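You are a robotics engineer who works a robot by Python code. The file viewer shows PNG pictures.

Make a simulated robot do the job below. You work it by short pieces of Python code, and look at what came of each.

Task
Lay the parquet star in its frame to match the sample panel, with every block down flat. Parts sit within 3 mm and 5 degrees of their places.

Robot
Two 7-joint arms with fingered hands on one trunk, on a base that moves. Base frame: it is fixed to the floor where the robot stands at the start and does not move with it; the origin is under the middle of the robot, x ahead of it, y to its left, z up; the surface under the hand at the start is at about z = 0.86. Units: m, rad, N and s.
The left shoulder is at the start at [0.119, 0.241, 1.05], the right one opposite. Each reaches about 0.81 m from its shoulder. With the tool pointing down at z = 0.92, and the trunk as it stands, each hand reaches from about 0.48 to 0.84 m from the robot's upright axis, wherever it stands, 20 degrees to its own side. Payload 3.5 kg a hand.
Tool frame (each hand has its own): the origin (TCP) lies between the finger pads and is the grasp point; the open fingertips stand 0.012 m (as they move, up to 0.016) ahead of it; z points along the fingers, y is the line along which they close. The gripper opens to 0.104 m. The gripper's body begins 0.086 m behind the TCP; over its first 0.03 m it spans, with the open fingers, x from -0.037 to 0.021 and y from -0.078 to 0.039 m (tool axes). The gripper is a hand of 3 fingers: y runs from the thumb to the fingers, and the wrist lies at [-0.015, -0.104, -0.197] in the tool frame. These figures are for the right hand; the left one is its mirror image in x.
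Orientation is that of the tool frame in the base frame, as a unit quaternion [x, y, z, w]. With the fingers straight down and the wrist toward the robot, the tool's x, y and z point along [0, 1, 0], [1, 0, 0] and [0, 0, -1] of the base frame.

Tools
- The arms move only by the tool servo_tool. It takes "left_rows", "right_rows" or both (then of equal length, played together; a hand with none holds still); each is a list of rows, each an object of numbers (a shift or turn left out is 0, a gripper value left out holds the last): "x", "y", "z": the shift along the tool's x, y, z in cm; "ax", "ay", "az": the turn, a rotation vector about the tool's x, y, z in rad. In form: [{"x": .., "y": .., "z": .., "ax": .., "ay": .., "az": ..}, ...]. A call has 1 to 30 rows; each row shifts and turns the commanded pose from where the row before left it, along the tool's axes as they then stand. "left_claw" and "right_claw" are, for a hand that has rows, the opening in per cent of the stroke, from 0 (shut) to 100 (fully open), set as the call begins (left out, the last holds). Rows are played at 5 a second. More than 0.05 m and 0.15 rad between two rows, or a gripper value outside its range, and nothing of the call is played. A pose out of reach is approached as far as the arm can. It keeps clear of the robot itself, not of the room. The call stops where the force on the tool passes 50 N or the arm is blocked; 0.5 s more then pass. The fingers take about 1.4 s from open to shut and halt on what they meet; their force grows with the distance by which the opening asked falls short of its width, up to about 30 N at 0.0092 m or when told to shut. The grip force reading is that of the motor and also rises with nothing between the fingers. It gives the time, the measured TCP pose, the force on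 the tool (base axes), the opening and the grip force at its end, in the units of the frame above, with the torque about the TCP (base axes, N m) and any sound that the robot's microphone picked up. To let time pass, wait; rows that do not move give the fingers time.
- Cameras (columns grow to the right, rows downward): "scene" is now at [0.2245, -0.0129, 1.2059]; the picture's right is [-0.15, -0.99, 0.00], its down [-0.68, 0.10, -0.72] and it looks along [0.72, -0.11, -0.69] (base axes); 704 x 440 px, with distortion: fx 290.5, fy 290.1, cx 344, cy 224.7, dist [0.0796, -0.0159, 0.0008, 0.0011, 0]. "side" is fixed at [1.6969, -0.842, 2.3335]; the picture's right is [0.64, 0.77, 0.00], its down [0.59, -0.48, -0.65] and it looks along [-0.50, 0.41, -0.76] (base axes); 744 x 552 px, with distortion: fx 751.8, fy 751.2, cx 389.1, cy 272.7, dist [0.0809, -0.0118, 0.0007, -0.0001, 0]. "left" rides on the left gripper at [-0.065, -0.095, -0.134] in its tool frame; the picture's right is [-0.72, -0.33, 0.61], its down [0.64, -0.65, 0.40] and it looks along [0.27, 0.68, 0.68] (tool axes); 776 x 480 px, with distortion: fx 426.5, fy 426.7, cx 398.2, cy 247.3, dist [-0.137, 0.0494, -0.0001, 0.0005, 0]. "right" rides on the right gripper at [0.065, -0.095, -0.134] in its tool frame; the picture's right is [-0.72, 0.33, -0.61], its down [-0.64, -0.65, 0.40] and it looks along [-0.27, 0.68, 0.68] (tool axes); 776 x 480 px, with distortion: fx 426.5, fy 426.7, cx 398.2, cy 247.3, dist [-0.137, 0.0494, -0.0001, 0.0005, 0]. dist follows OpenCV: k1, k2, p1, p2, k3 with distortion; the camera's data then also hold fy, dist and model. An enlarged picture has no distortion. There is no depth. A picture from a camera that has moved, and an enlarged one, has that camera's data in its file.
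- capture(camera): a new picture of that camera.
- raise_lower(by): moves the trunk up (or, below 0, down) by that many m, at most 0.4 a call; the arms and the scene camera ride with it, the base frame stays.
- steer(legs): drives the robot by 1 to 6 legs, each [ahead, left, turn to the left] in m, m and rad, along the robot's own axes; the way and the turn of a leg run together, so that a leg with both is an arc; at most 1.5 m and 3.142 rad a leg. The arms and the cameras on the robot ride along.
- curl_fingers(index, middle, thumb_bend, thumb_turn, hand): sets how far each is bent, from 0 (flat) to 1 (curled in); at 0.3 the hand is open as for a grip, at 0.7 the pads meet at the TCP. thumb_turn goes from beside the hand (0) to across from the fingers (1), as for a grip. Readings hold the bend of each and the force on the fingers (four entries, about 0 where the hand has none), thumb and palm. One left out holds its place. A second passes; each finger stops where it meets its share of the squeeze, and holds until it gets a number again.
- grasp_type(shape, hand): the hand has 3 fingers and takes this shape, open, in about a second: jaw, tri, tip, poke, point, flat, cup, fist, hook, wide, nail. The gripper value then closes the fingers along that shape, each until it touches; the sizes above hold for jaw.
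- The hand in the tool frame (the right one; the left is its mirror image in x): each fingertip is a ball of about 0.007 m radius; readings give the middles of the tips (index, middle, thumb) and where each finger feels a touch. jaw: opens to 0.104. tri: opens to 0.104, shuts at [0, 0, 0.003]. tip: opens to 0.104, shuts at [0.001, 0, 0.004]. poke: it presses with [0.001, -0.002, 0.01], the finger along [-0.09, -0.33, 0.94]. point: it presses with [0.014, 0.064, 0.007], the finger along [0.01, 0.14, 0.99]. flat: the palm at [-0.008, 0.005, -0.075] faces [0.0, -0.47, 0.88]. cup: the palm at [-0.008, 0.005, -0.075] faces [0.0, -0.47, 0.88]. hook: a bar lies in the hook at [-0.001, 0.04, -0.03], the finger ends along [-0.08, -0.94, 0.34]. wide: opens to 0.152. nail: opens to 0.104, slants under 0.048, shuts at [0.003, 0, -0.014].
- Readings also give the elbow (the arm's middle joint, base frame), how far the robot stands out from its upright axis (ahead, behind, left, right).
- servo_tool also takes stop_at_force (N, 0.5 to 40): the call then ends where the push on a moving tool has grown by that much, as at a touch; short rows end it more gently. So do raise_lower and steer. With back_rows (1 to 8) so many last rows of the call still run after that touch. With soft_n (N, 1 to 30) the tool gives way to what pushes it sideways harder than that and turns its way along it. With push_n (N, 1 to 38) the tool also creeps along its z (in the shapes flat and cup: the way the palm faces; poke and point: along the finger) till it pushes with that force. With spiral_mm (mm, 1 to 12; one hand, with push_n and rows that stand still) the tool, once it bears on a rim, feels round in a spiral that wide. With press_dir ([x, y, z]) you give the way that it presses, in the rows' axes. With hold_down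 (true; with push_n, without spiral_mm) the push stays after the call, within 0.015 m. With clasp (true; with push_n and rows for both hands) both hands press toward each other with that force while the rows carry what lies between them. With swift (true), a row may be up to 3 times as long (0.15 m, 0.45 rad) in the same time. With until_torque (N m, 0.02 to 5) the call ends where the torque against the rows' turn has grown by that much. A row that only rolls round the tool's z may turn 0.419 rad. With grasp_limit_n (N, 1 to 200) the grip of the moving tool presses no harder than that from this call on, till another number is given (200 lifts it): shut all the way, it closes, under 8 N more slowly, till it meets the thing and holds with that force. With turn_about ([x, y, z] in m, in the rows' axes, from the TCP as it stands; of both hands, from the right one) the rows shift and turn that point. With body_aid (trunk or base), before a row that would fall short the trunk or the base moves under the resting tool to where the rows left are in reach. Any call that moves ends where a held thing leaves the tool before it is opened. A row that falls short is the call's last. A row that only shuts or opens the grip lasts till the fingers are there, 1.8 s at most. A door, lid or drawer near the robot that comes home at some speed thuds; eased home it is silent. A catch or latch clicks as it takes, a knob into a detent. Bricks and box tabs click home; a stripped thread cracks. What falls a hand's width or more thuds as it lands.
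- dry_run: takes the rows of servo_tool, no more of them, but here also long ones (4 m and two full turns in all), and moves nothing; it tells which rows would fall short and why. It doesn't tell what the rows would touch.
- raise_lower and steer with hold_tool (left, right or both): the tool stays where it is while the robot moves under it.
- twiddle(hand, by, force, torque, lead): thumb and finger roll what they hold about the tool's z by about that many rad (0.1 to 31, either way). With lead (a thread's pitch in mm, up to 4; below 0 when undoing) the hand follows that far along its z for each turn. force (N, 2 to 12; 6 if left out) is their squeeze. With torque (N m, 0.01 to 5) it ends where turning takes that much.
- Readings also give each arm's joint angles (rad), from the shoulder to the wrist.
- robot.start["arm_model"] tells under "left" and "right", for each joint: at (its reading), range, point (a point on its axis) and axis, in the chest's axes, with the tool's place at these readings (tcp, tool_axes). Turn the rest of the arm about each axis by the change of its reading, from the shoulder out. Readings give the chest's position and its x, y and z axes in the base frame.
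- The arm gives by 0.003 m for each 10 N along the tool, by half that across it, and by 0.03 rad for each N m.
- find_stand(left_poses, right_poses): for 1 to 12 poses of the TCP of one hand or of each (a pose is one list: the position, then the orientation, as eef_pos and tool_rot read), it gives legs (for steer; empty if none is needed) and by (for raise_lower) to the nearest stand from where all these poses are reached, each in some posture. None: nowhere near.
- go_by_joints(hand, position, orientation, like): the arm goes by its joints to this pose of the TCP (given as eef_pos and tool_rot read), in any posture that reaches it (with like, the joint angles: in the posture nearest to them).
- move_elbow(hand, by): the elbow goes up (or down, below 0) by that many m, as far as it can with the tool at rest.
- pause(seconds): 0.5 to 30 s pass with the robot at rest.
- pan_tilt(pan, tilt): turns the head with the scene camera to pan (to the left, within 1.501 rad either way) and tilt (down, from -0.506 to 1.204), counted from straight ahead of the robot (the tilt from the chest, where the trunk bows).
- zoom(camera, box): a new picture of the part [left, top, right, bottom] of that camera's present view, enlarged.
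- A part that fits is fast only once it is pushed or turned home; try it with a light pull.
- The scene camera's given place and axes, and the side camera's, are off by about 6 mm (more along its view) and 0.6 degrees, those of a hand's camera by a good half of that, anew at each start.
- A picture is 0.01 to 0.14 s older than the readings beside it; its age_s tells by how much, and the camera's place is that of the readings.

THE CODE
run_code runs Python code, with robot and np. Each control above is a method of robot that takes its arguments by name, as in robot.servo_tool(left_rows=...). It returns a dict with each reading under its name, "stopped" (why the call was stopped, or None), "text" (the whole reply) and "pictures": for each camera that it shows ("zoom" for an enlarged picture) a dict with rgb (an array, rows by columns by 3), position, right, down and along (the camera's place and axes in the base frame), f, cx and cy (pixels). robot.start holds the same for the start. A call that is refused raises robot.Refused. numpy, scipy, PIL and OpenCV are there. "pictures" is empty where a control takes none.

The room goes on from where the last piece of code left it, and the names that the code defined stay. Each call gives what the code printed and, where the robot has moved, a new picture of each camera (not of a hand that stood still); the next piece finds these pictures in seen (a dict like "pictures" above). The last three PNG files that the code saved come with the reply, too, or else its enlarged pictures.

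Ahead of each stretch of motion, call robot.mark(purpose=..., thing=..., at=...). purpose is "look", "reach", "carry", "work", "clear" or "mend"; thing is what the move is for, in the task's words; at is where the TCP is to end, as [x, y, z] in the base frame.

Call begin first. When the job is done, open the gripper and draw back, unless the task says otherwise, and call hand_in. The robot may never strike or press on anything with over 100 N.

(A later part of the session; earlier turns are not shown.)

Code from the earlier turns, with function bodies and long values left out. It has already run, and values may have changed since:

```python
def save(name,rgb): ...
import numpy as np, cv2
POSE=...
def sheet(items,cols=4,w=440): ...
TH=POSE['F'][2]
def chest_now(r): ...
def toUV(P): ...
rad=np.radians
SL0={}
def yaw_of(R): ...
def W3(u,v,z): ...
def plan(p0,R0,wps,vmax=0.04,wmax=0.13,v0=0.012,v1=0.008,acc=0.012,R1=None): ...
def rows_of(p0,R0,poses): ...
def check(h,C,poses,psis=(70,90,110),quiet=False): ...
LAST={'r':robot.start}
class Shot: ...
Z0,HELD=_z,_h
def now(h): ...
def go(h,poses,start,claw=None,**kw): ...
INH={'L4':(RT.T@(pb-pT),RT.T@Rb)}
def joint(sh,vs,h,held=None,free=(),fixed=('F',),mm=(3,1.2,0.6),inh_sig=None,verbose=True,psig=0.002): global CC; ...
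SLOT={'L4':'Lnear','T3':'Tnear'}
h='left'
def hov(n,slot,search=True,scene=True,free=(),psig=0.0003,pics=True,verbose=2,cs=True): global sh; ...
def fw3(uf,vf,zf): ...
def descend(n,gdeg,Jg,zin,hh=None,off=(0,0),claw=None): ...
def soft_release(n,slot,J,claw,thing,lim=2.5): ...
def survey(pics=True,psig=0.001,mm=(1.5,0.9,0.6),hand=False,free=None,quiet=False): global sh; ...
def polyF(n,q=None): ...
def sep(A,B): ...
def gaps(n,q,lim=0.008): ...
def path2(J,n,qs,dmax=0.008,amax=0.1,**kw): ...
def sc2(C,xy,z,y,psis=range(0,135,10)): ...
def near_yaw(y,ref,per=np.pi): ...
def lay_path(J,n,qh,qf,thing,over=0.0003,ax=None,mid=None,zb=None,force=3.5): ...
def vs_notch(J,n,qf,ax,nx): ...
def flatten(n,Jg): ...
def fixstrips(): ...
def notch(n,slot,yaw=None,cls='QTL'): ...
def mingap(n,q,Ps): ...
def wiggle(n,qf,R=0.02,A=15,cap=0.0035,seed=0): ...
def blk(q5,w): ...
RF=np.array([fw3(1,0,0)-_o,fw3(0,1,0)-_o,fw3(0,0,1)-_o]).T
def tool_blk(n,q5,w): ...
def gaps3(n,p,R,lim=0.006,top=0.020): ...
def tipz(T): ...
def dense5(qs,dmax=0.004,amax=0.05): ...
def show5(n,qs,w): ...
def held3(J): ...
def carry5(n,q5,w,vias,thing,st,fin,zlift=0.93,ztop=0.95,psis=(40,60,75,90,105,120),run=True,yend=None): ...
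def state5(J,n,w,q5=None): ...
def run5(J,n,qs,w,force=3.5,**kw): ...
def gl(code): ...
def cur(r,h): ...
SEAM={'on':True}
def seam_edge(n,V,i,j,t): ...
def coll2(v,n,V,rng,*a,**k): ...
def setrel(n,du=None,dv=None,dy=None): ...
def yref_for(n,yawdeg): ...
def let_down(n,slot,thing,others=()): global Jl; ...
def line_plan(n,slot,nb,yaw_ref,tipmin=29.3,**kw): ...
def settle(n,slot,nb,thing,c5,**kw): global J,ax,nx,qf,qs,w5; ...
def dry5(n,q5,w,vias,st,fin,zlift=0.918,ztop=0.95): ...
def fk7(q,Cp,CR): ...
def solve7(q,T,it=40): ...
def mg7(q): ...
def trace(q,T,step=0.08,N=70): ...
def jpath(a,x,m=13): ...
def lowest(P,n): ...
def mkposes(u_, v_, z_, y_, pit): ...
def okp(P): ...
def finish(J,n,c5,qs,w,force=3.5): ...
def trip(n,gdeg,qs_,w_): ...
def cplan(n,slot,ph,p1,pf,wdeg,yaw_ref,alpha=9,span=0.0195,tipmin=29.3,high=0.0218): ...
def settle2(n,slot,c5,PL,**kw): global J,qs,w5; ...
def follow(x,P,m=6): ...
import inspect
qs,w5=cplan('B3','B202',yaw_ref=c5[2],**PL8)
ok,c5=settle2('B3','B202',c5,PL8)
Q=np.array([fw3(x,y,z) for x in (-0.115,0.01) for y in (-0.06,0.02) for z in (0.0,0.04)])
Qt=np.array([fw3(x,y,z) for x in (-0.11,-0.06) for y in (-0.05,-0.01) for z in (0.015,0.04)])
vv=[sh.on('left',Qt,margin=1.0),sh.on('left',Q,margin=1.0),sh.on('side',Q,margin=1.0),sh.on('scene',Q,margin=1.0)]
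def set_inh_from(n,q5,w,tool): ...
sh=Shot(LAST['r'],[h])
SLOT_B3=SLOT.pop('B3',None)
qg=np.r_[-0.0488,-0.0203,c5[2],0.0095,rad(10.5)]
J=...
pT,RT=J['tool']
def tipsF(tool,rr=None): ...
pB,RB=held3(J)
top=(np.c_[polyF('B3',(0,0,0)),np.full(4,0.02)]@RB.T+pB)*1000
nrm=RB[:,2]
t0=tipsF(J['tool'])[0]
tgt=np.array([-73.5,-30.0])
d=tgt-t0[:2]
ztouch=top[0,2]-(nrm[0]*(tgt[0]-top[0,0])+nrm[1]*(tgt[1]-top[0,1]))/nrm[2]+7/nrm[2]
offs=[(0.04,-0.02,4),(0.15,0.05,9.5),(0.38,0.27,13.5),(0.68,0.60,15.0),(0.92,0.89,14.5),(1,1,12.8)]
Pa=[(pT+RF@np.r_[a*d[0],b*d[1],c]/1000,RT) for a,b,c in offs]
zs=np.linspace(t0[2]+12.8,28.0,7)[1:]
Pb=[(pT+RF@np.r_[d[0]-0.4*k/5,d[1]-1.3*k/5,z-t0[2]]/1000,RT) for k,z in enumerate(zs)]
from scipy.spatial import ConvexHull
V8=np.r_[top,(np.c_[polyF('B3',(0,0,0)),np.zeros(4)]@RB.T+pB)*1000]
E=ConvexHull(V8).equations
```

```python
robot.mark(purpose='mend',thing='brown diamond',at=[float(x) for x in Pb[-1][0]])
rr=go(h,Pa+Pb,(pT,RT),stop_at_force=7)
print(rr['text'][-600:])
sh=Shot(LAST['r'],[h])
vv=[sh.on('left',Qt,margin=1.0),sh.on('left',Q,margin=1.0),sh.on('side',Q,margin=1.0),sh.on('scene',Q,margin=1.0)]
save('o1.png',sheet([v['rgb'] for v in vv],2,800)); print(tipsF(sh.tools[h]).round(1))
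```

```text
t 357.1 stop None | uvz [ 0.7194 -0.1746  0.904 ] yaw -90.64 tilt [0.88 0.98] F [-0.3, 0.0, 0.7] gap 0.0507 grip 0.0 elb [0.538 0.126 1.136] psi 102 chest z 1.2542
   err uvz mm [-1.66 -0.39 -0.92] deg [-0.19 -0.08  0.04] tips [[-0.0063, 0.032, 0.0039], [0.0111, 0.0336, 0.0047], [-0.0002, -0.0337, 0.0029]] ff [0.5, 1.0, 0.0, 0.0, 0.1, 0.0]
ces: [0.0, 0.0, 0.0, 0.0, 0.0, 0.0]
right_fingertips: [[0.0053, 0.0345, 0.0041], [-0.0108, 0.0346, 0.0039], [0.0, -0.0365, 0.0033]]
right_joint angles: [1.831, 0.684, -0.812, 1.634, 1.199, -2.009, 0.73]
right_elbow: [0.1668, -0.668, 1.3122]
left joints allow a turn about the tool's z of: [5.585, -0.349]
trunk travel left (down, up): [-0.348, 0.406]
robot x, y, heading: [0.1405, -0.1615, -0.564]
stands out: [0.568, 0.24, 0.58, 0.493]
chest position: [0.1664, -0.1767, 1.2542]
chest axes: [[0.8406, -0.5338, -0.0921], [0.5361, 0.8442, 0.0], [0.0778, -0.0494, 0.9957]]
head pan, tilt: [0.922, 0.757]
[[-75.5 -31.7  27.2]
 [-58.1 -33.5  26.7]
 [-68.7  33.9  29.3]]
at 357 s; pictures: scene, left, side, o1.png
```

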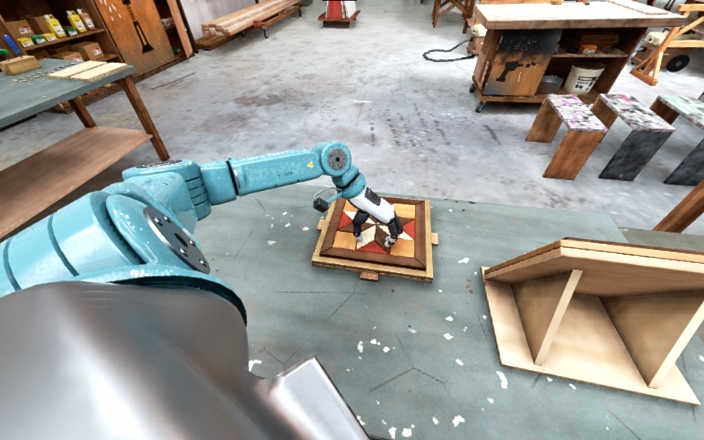

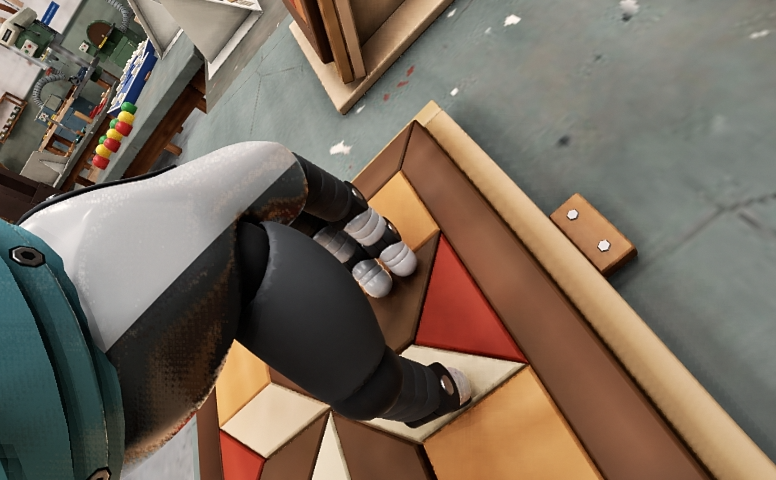

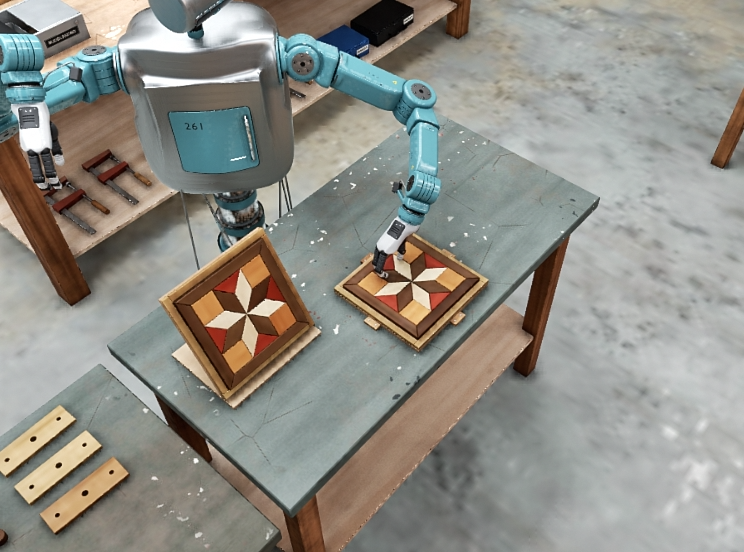

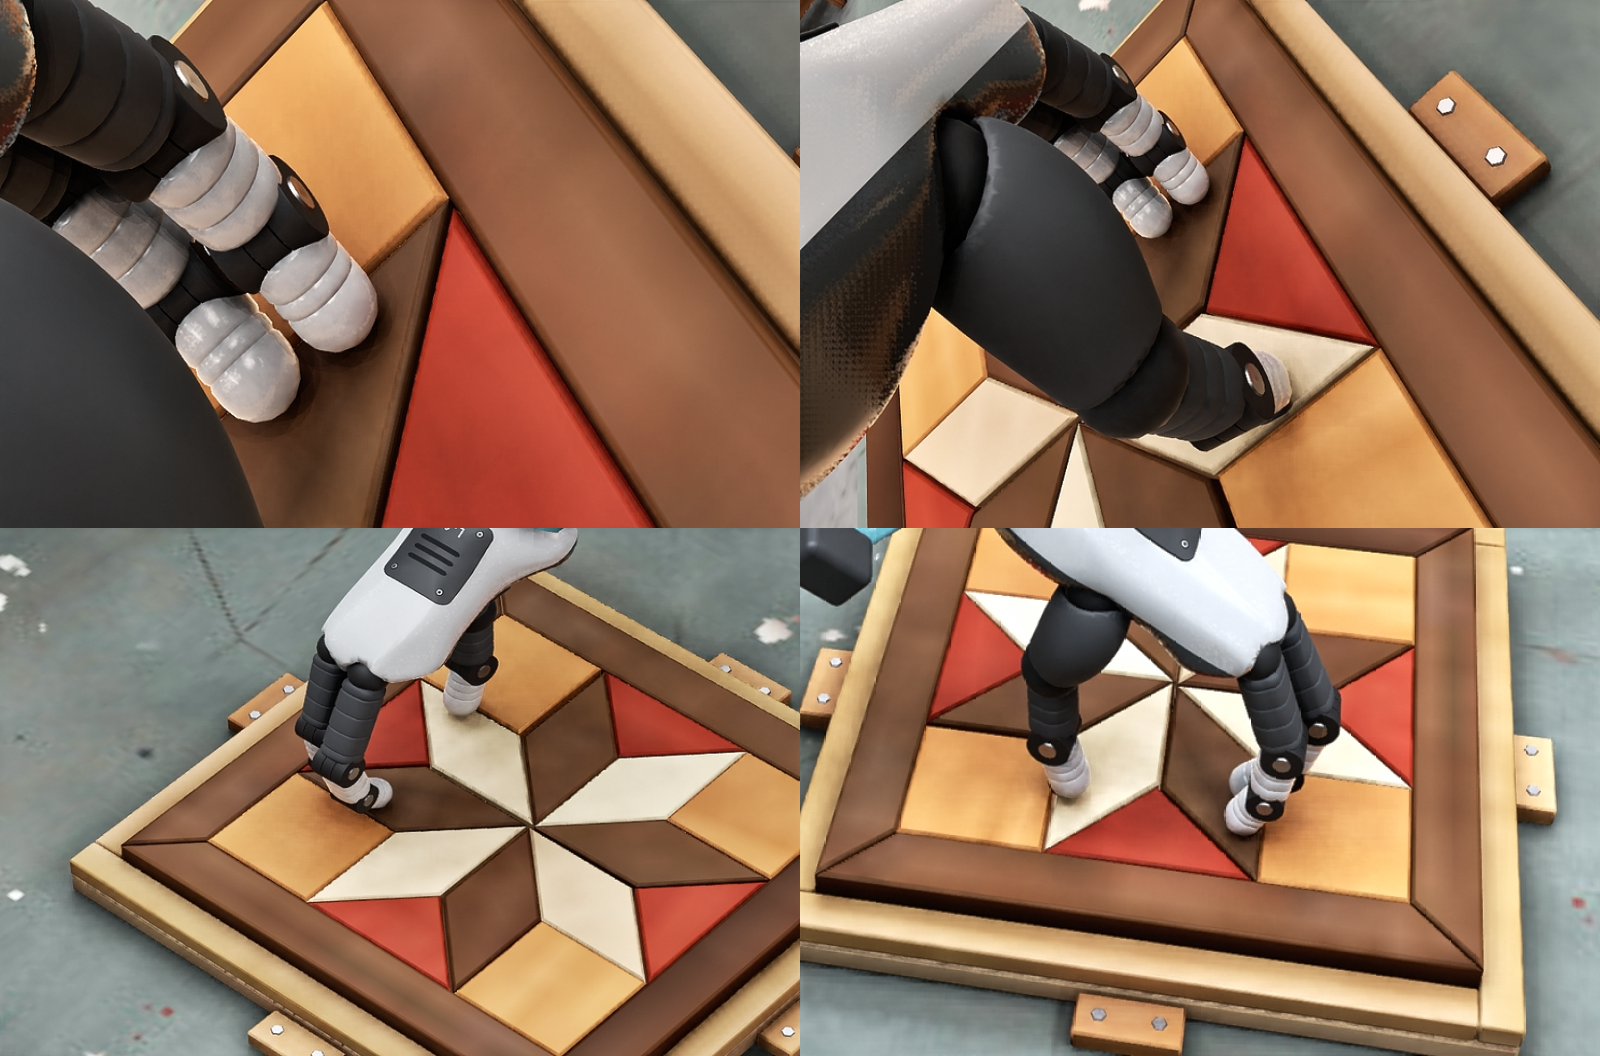

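```python
SLOT['B3']='B202'; HELD.pop('B3',None); setrel('B3',0,0,0)
st=now(h); y0=yaw_of(st[1])
up=[(st[0]+np.array([0,0,z]),st[1]) for z in (0.004,0.013,0.028)]
end=W3(0.62,0.03,1.04)
wp=[np.r_[st[0][:2]+0.15*(end[:2]-st[0][:2]),0.975,y0],np.r_[end,TH+rad(-92)]]
poses=plan(*up[-1],wp,v0=0.018,v1=0.006,acc=0.010)
o=check(h,chest_now(LAST['r']),poses,psis=(60,75,90,105,120))
d=robot.dry_run(left_rows=rows_of(*st,up+poses))['text']; print(d[:300],len(poses))
if 'every row is in reach' in d and o[:,0].min()>0.02:
    robot.mark(purpose='clear',thing='brown diamond',at=[float(x) for x in end])
    rr=go(h,up,st)
    rr=go(h,poses,up[-1],claw=100)
```

```text
10 rows; hand-sample 0.203; reach 0.370..0.433 margin [-1.73 -1.67 -0.28  0.1   0.34] arm clear [0.326 0.288 0.239 0.19  0.145]
every row is in reach
left fingertips at the last pose, as now bent (base frame): [[0.606, 0.099, 1.036], [0.623, 0.101, 1.036], [0.603, 0.166, 1.037]] 10
t 358.1 stop None | uvz [ 0.7183 -0.1746  0.9316] yaw -90.63 tilt [0.96 0.96] F [0.1, 0.9, -0.1] gap 0.0519 grip 0.0 elb [0.541 0.133 1.148] psi 102 chest z 1.2542
   err uvz mm [-1.07 -0.02 -0.35] deg [0.08 0.03 0.01] tips [[-0.0065, 0.0324, 0.0038], [0.0111, 0.0336, 0.0047], [-0.0002, -0.0337, 0.0029]] ff [0.0, 0.0, 0.0, 0.0, 0.1, 0.0]
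t 360.6 stop None | uvz [0.6203 0.0312 1.0405] yaw -91.68 tilt [0.03 0.1 ] F [-0.2, 0.3, -0.7] gap 0.0958 grip 0.0 elb [0.416 0.211 1.389] psi 49 chest z 1.2513
   err uvz mm [0.26 1.23 0.46] deg [ 0.04 -0.09  0.32] tips [[-0.0065, 0.0576, 0.0028], [0.0102, 0.059, 0.0038], [-0.0003, -0.0587, 0.0009]] ff [0.1, 0.0, 0.0, 0.0, 0.0, 0.0]
at 361 s; pictures: scene, left, side
```

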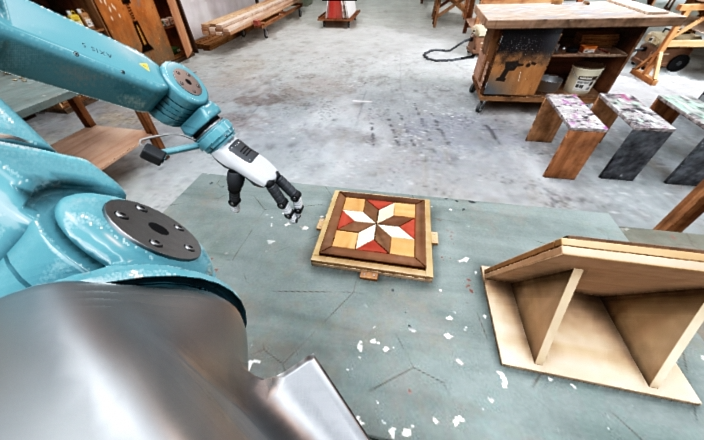

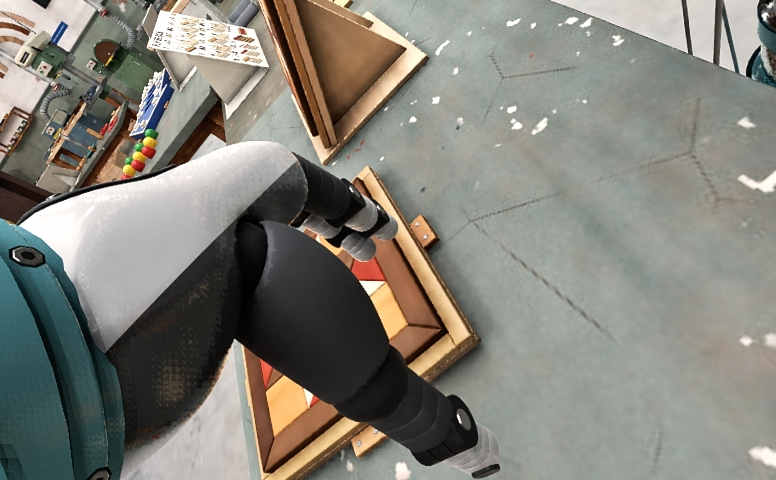

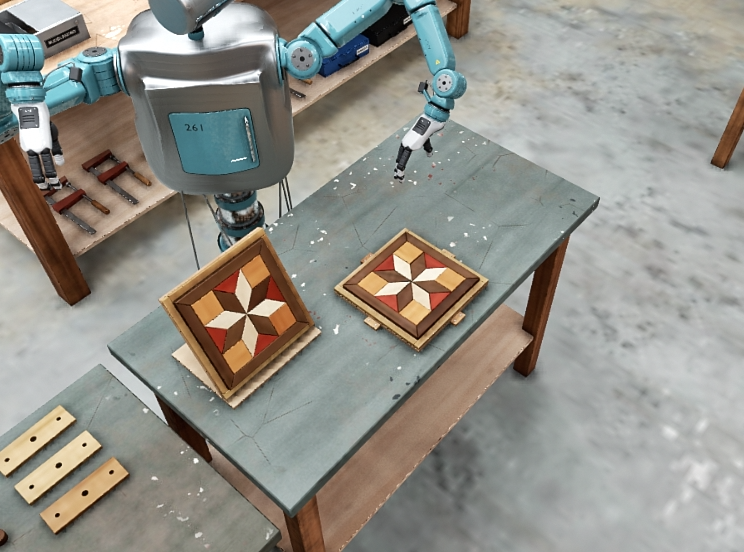

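```python
print(SEAM)
POSE_bak={k:np.array(v,copy=True) for k,v in POSE.items()}
SEAM['on']=False
Js=survey(pics=True)
```

```text
{'on': True}
  cam scene [ 0.  -1.5  0.1 -2.3 -1.3  0.5];  cam side [-0.2  0.2 -0.3  0.1  0.1  0.1];
   F {'scene': (111, 0.07), 'side': (221, 0.09)}
L4 Lnear du,dv [-0.31 -1.85] dyaw 0.08
T3 Tnear du,dv [-0.09  1.61] dyaw 0.47
L2 Lleft du,dv [-1.14  0.12] dyaw 0.02
L3 Lright du,dv [ 0.29 -0.18] dyaw 0.13
T4 Tfar du,dv [-0.41 -1.88] dyaw 0.35
Q4 Q225 du,dv [-0.08 -0.25] dyaw 0.10
Q3 Q135 du,dv [-0.66  0.23] dyaw 0.01
L1 Lfar du,dv [-0.5  1.7] dyaw 0.06
T2 Tleft du,dv [ 0.93 -0.05] dyaw 0.15
T1 Tright du,dv [-1.52 -0.04] dyaw 0.20
Q2 Q315 du,dv [0.37 0.26] dyaw 0.48
Q1 Q45 du,dv [-0.2   0.31] dyaw 0.47
B1 B292 du,dv [ 1.03 -1.15] dyaw 0.21
W1 W337 du,dv [-0.58 -0.84] dyaw 0.40
B4 B22 du,dv [-1.21 -0.72] dyaw 0.55
W3 W67 du,dv [0.8  0.53] dyaw 0.52
B2 B112 du,dv [-1.29  1.72] dyaw 0.26
W2 W157 du,dv [0.45 0.3 ] dyaw 0.65
W4 W247 du,dv [-0.75 -0.68] dyaw 0.04
B3 B202 du,dv [1.35 0.83] dyaw 0.36
at 367 s; pictures: o1.png, o2.png
```

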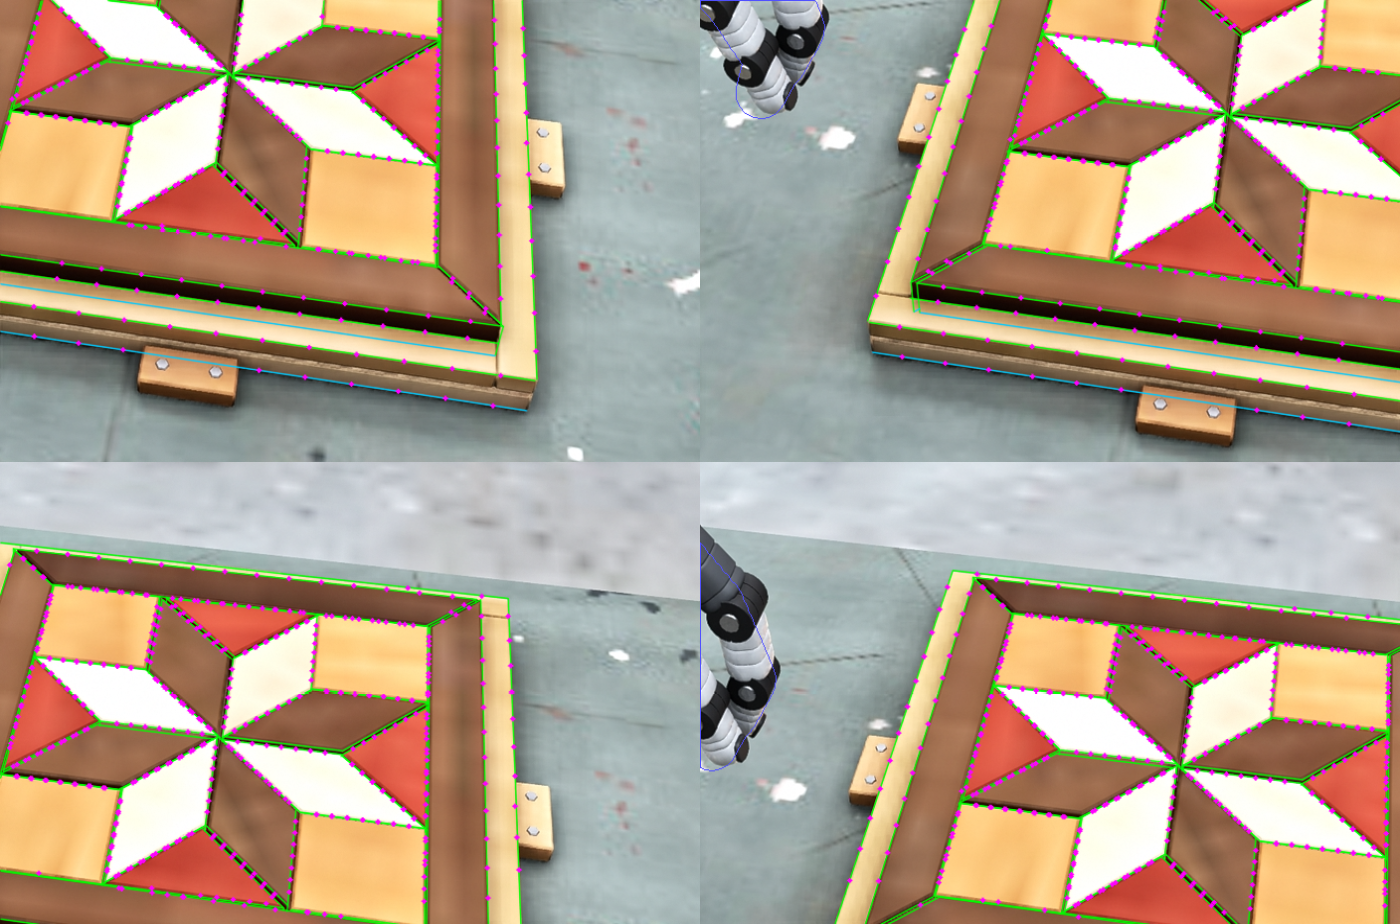

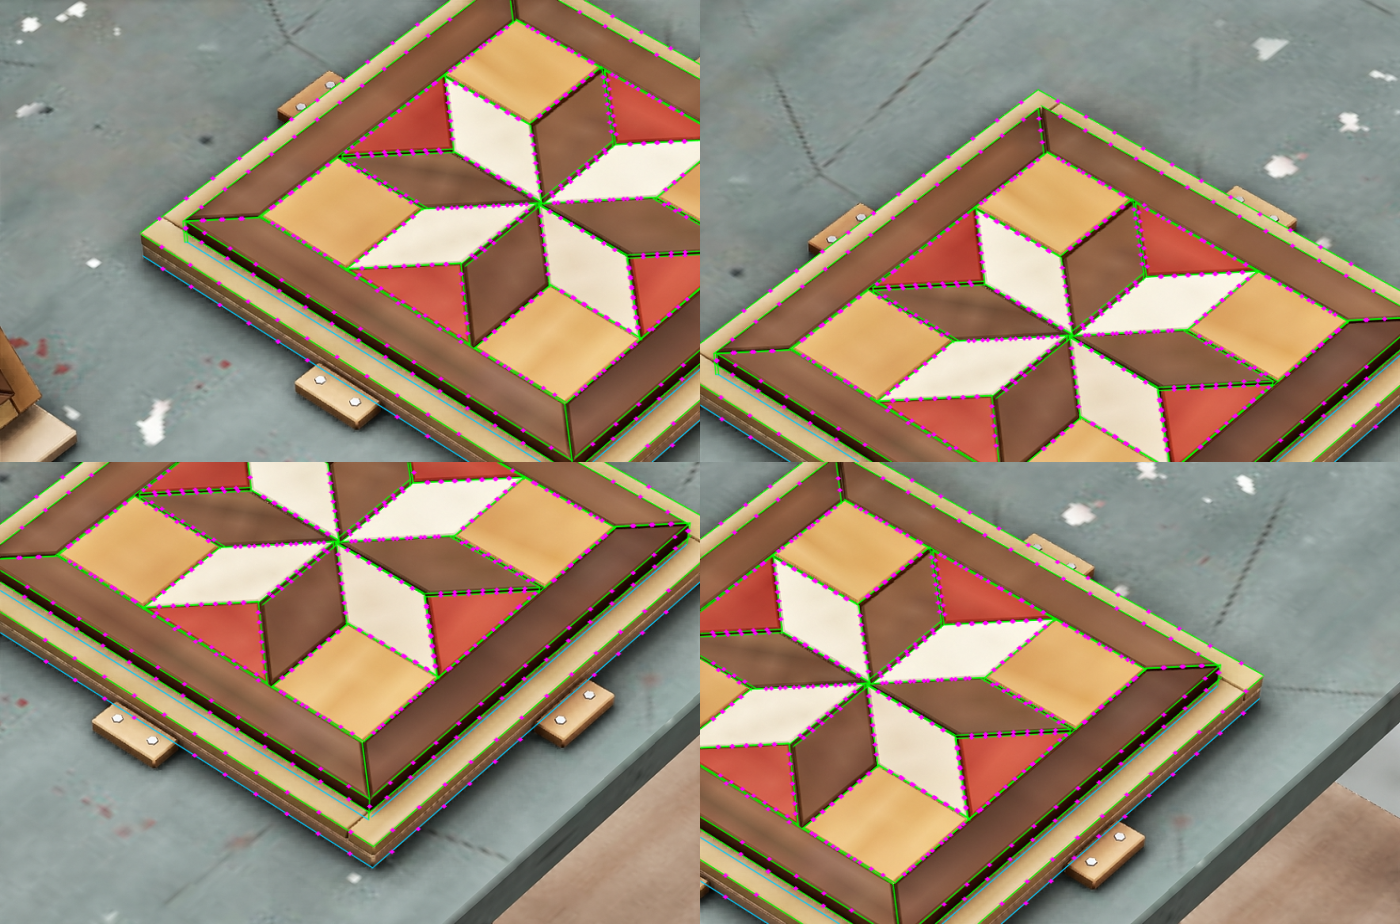

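```python
import cv2
sh=Shot(LAST['r'],[h])
Qa=np.array([fw3(x,y,z) for x in (-0.145,0.145) for y in (-0.145,0.145) for z in (-0.012,0.02)])
vS=sh.on('side',Qa,margin=1.02); vC=sh.on('scene',Qa,margin=1.02)
def prj(v,P):
    c=(P-v['o'])@v['R']; return np.stack([v['f']*c[...,0]/c[...,2]+v['cx'],v['fy']*c[...,1]/c[...,2]+v['cy']],-1)
N=900; S_=0.15
gu,gv=np.meshgrid(np.linspace(S_,-S_,N),np.linspace(S_,-S_,N),indexing='ij')
G=fw3(0,0,0)+np.stack([gu,gv,np.full_like(gu,0.0197)],-1)@RF.T
outs=[]
for v in (vS,vC):
    m=prj(v,G).astype(np.float32); im=cv2.remap(v['rgb'],m[...,0],m[...,1],cv2.INTER_CUBIC); outs.append(im)
def ov(im):
    im=im.copy()
    for n,s in SLOT.items():
        P=polyF(n,SL0[s]); px=np.c_[(S_-P[:,1]),(S_-P[:,0])]/(2*S_)*(N-1)
        cv2.polylines(im,[np.round(px*16).astype(np.int32)],True,(0,255,0),1,cv2.LINE_AA,4)
    return im
save('o1.png',np.hstack(outs)); save('o2.png',np.hstack([ov(i) for i in outs]))
z1=robot.zoom(camera='side',box=[150,215,500,415])['pictures']['zoom']['rgb']
save('o3.png',cv2.resize(z1,None,fx=2,fy=2,interpolation=cv2.INTER_CUBIC))
```

```text
at 371 s; pictures: o1.png, o2.png, o3.png
```

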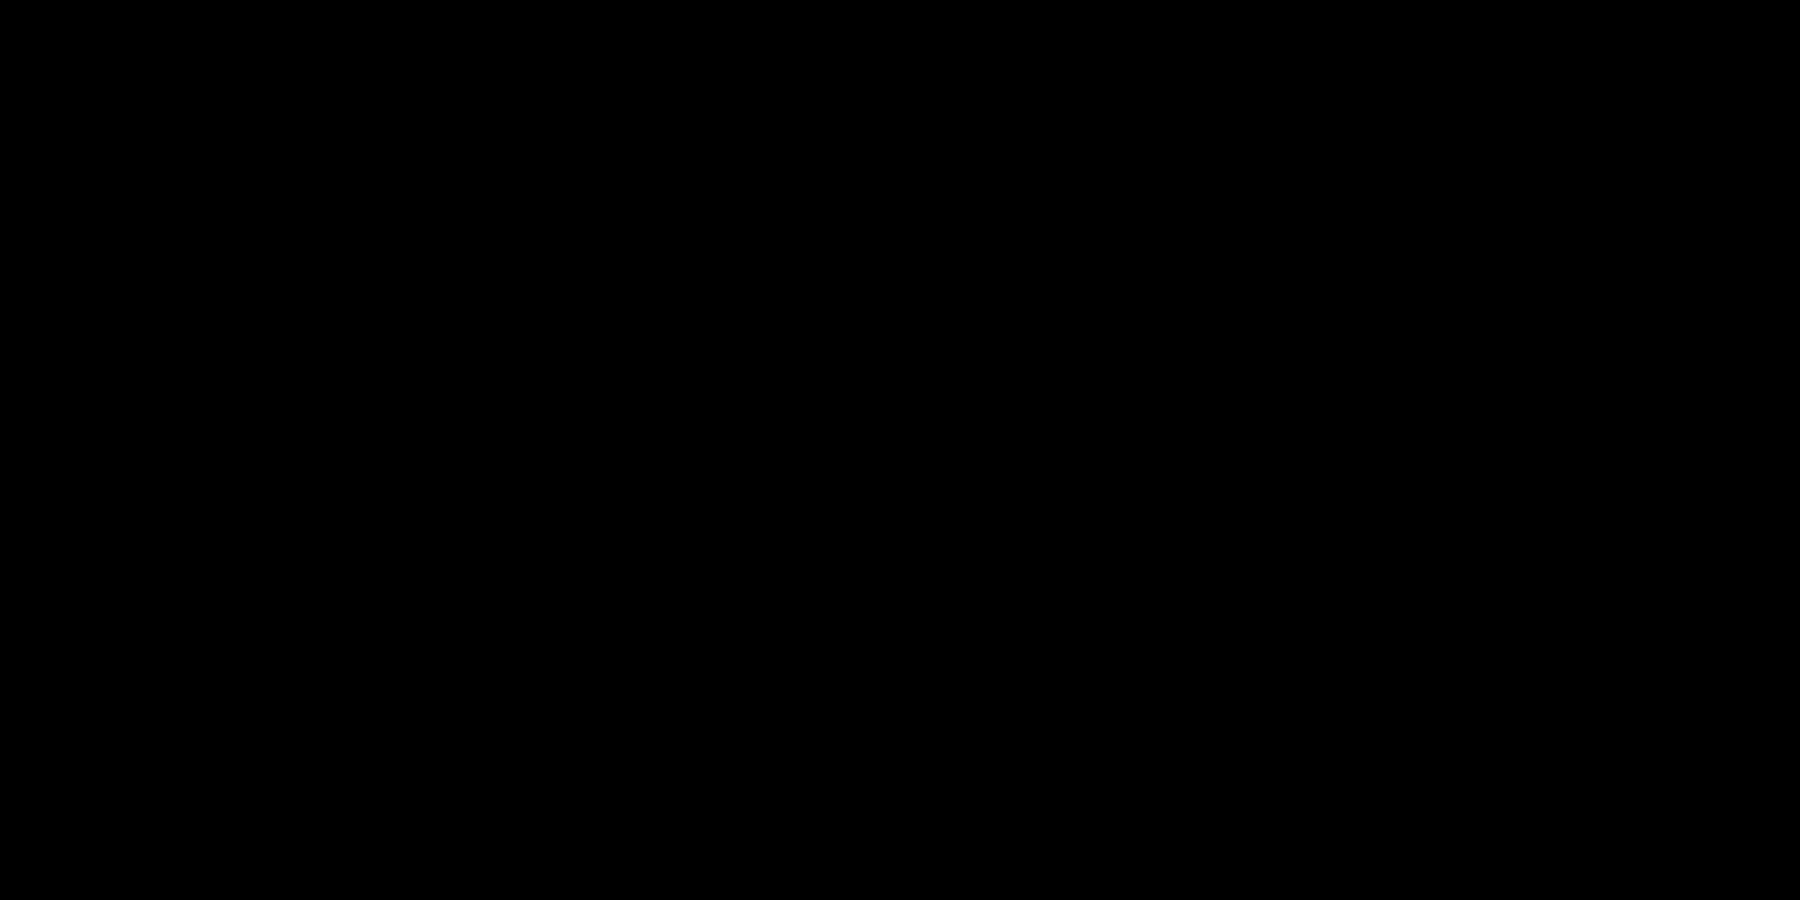

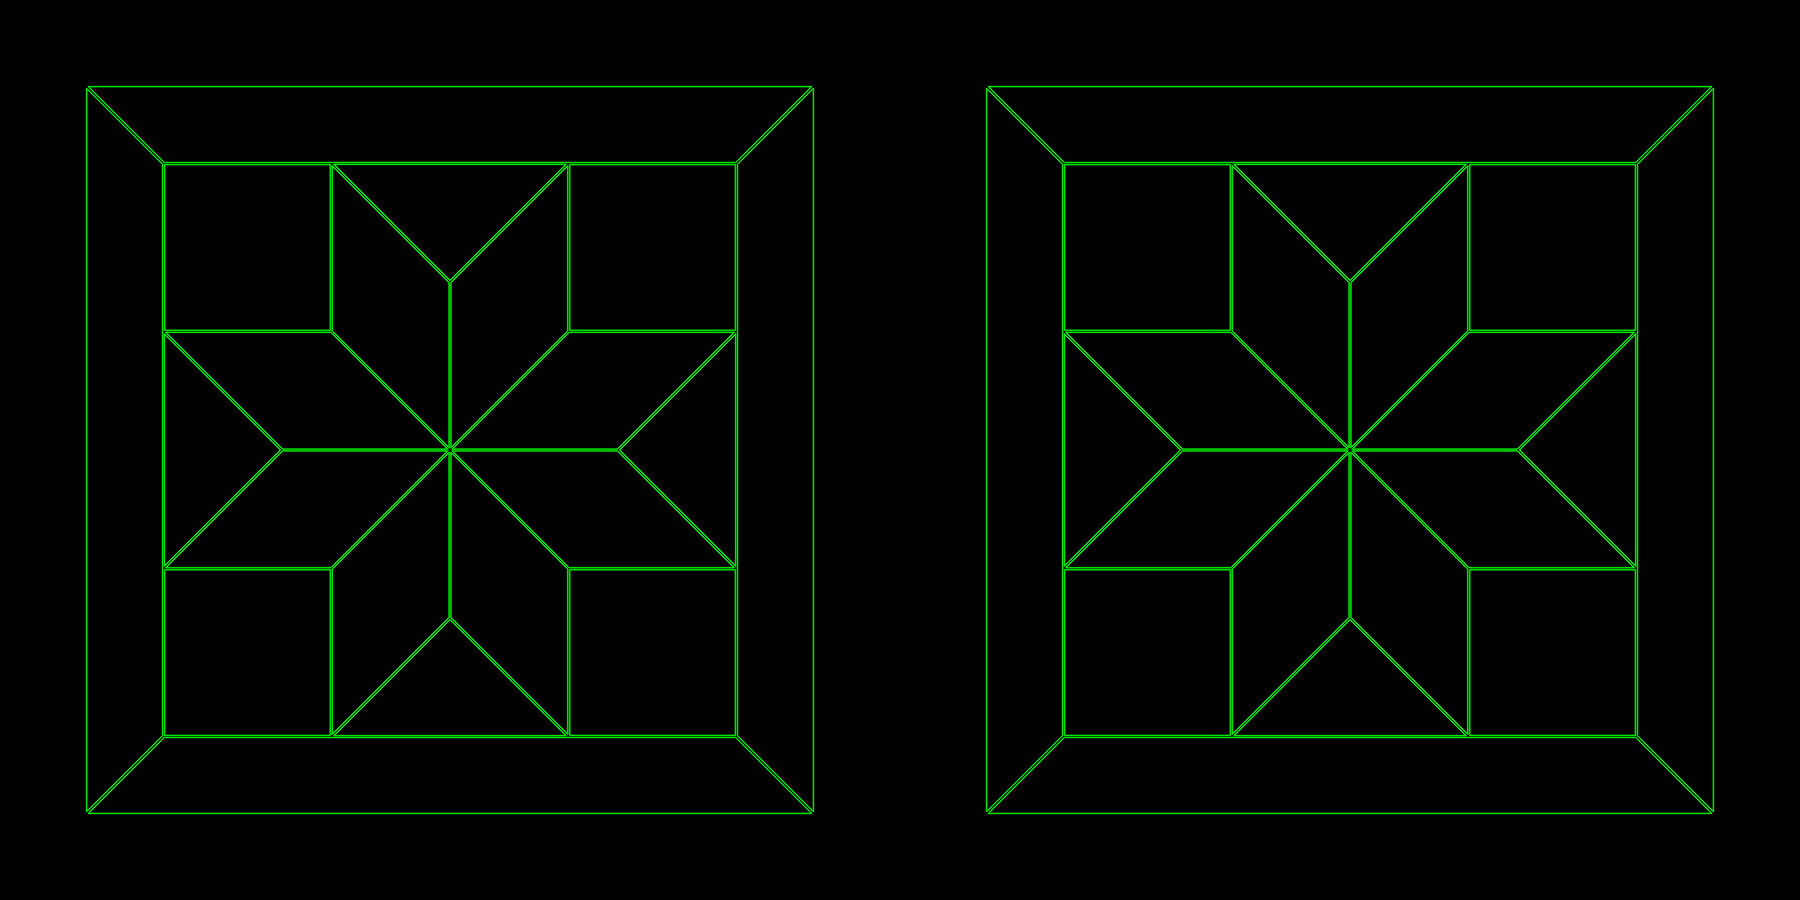

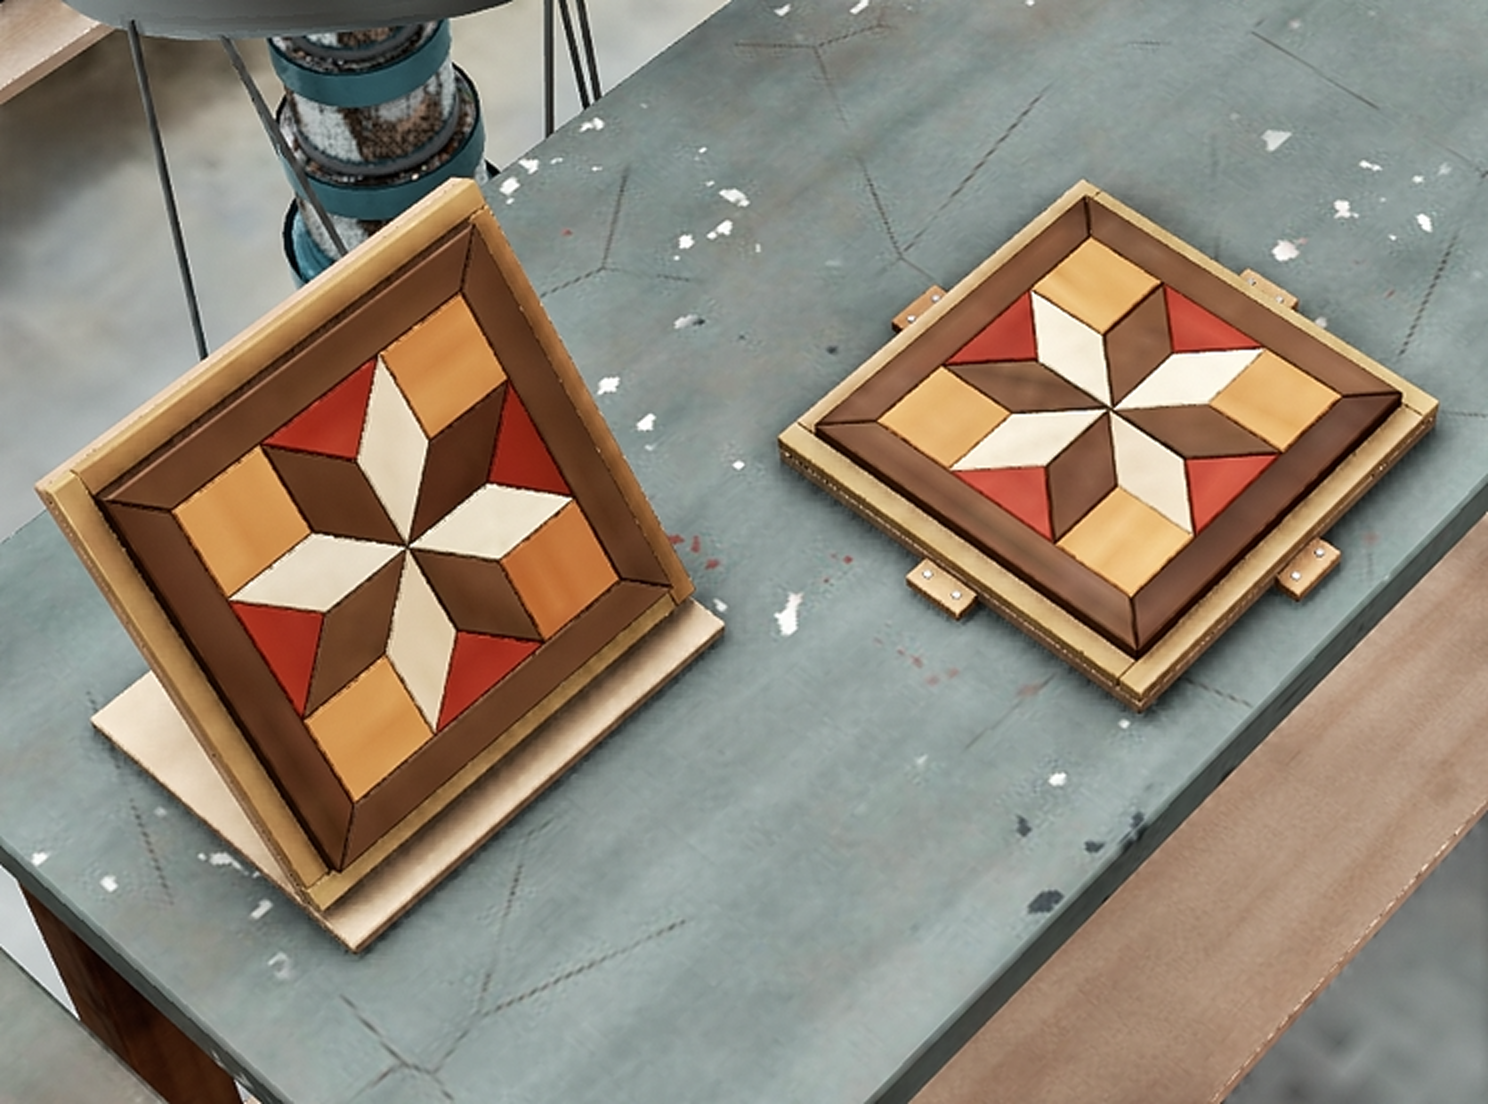

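```python
def prj(v,P):
    c=(P-v['o'])@v['R'].T; return np.stack([v['f']*c[...,0]/c[...,2]+v['cx'],v['fy']*c[...,1]/c[...,2]+v['cy']],-1)
outs=[]
for v in (vS,vC):
    m=prj(v,G).astype(np.float32); print(m.reshape(-1,2).min(0),m.reshape(-1,2).max(0),v['rgb'].shape); outs.append(cv2.remap(v['rgb'],m[...,0],m[...,1],cv2.INTER_CUBIC))
save('o1.png',np.hstack(outs)); save('o2.png',np.hstack([ov(i) for i in outs]))
save('o3.png',sheet([vS['rgb'],vC['rgb']],2,900))
```

```text
[51.9839 28.4491] [684.5242 518.6058] (552, 744, 3)
[86.4241 20.2281] [612.2175 394.4797] (442, 704, 3)
at 371 s; pictures: o1.png, o2.png, o3.png
```

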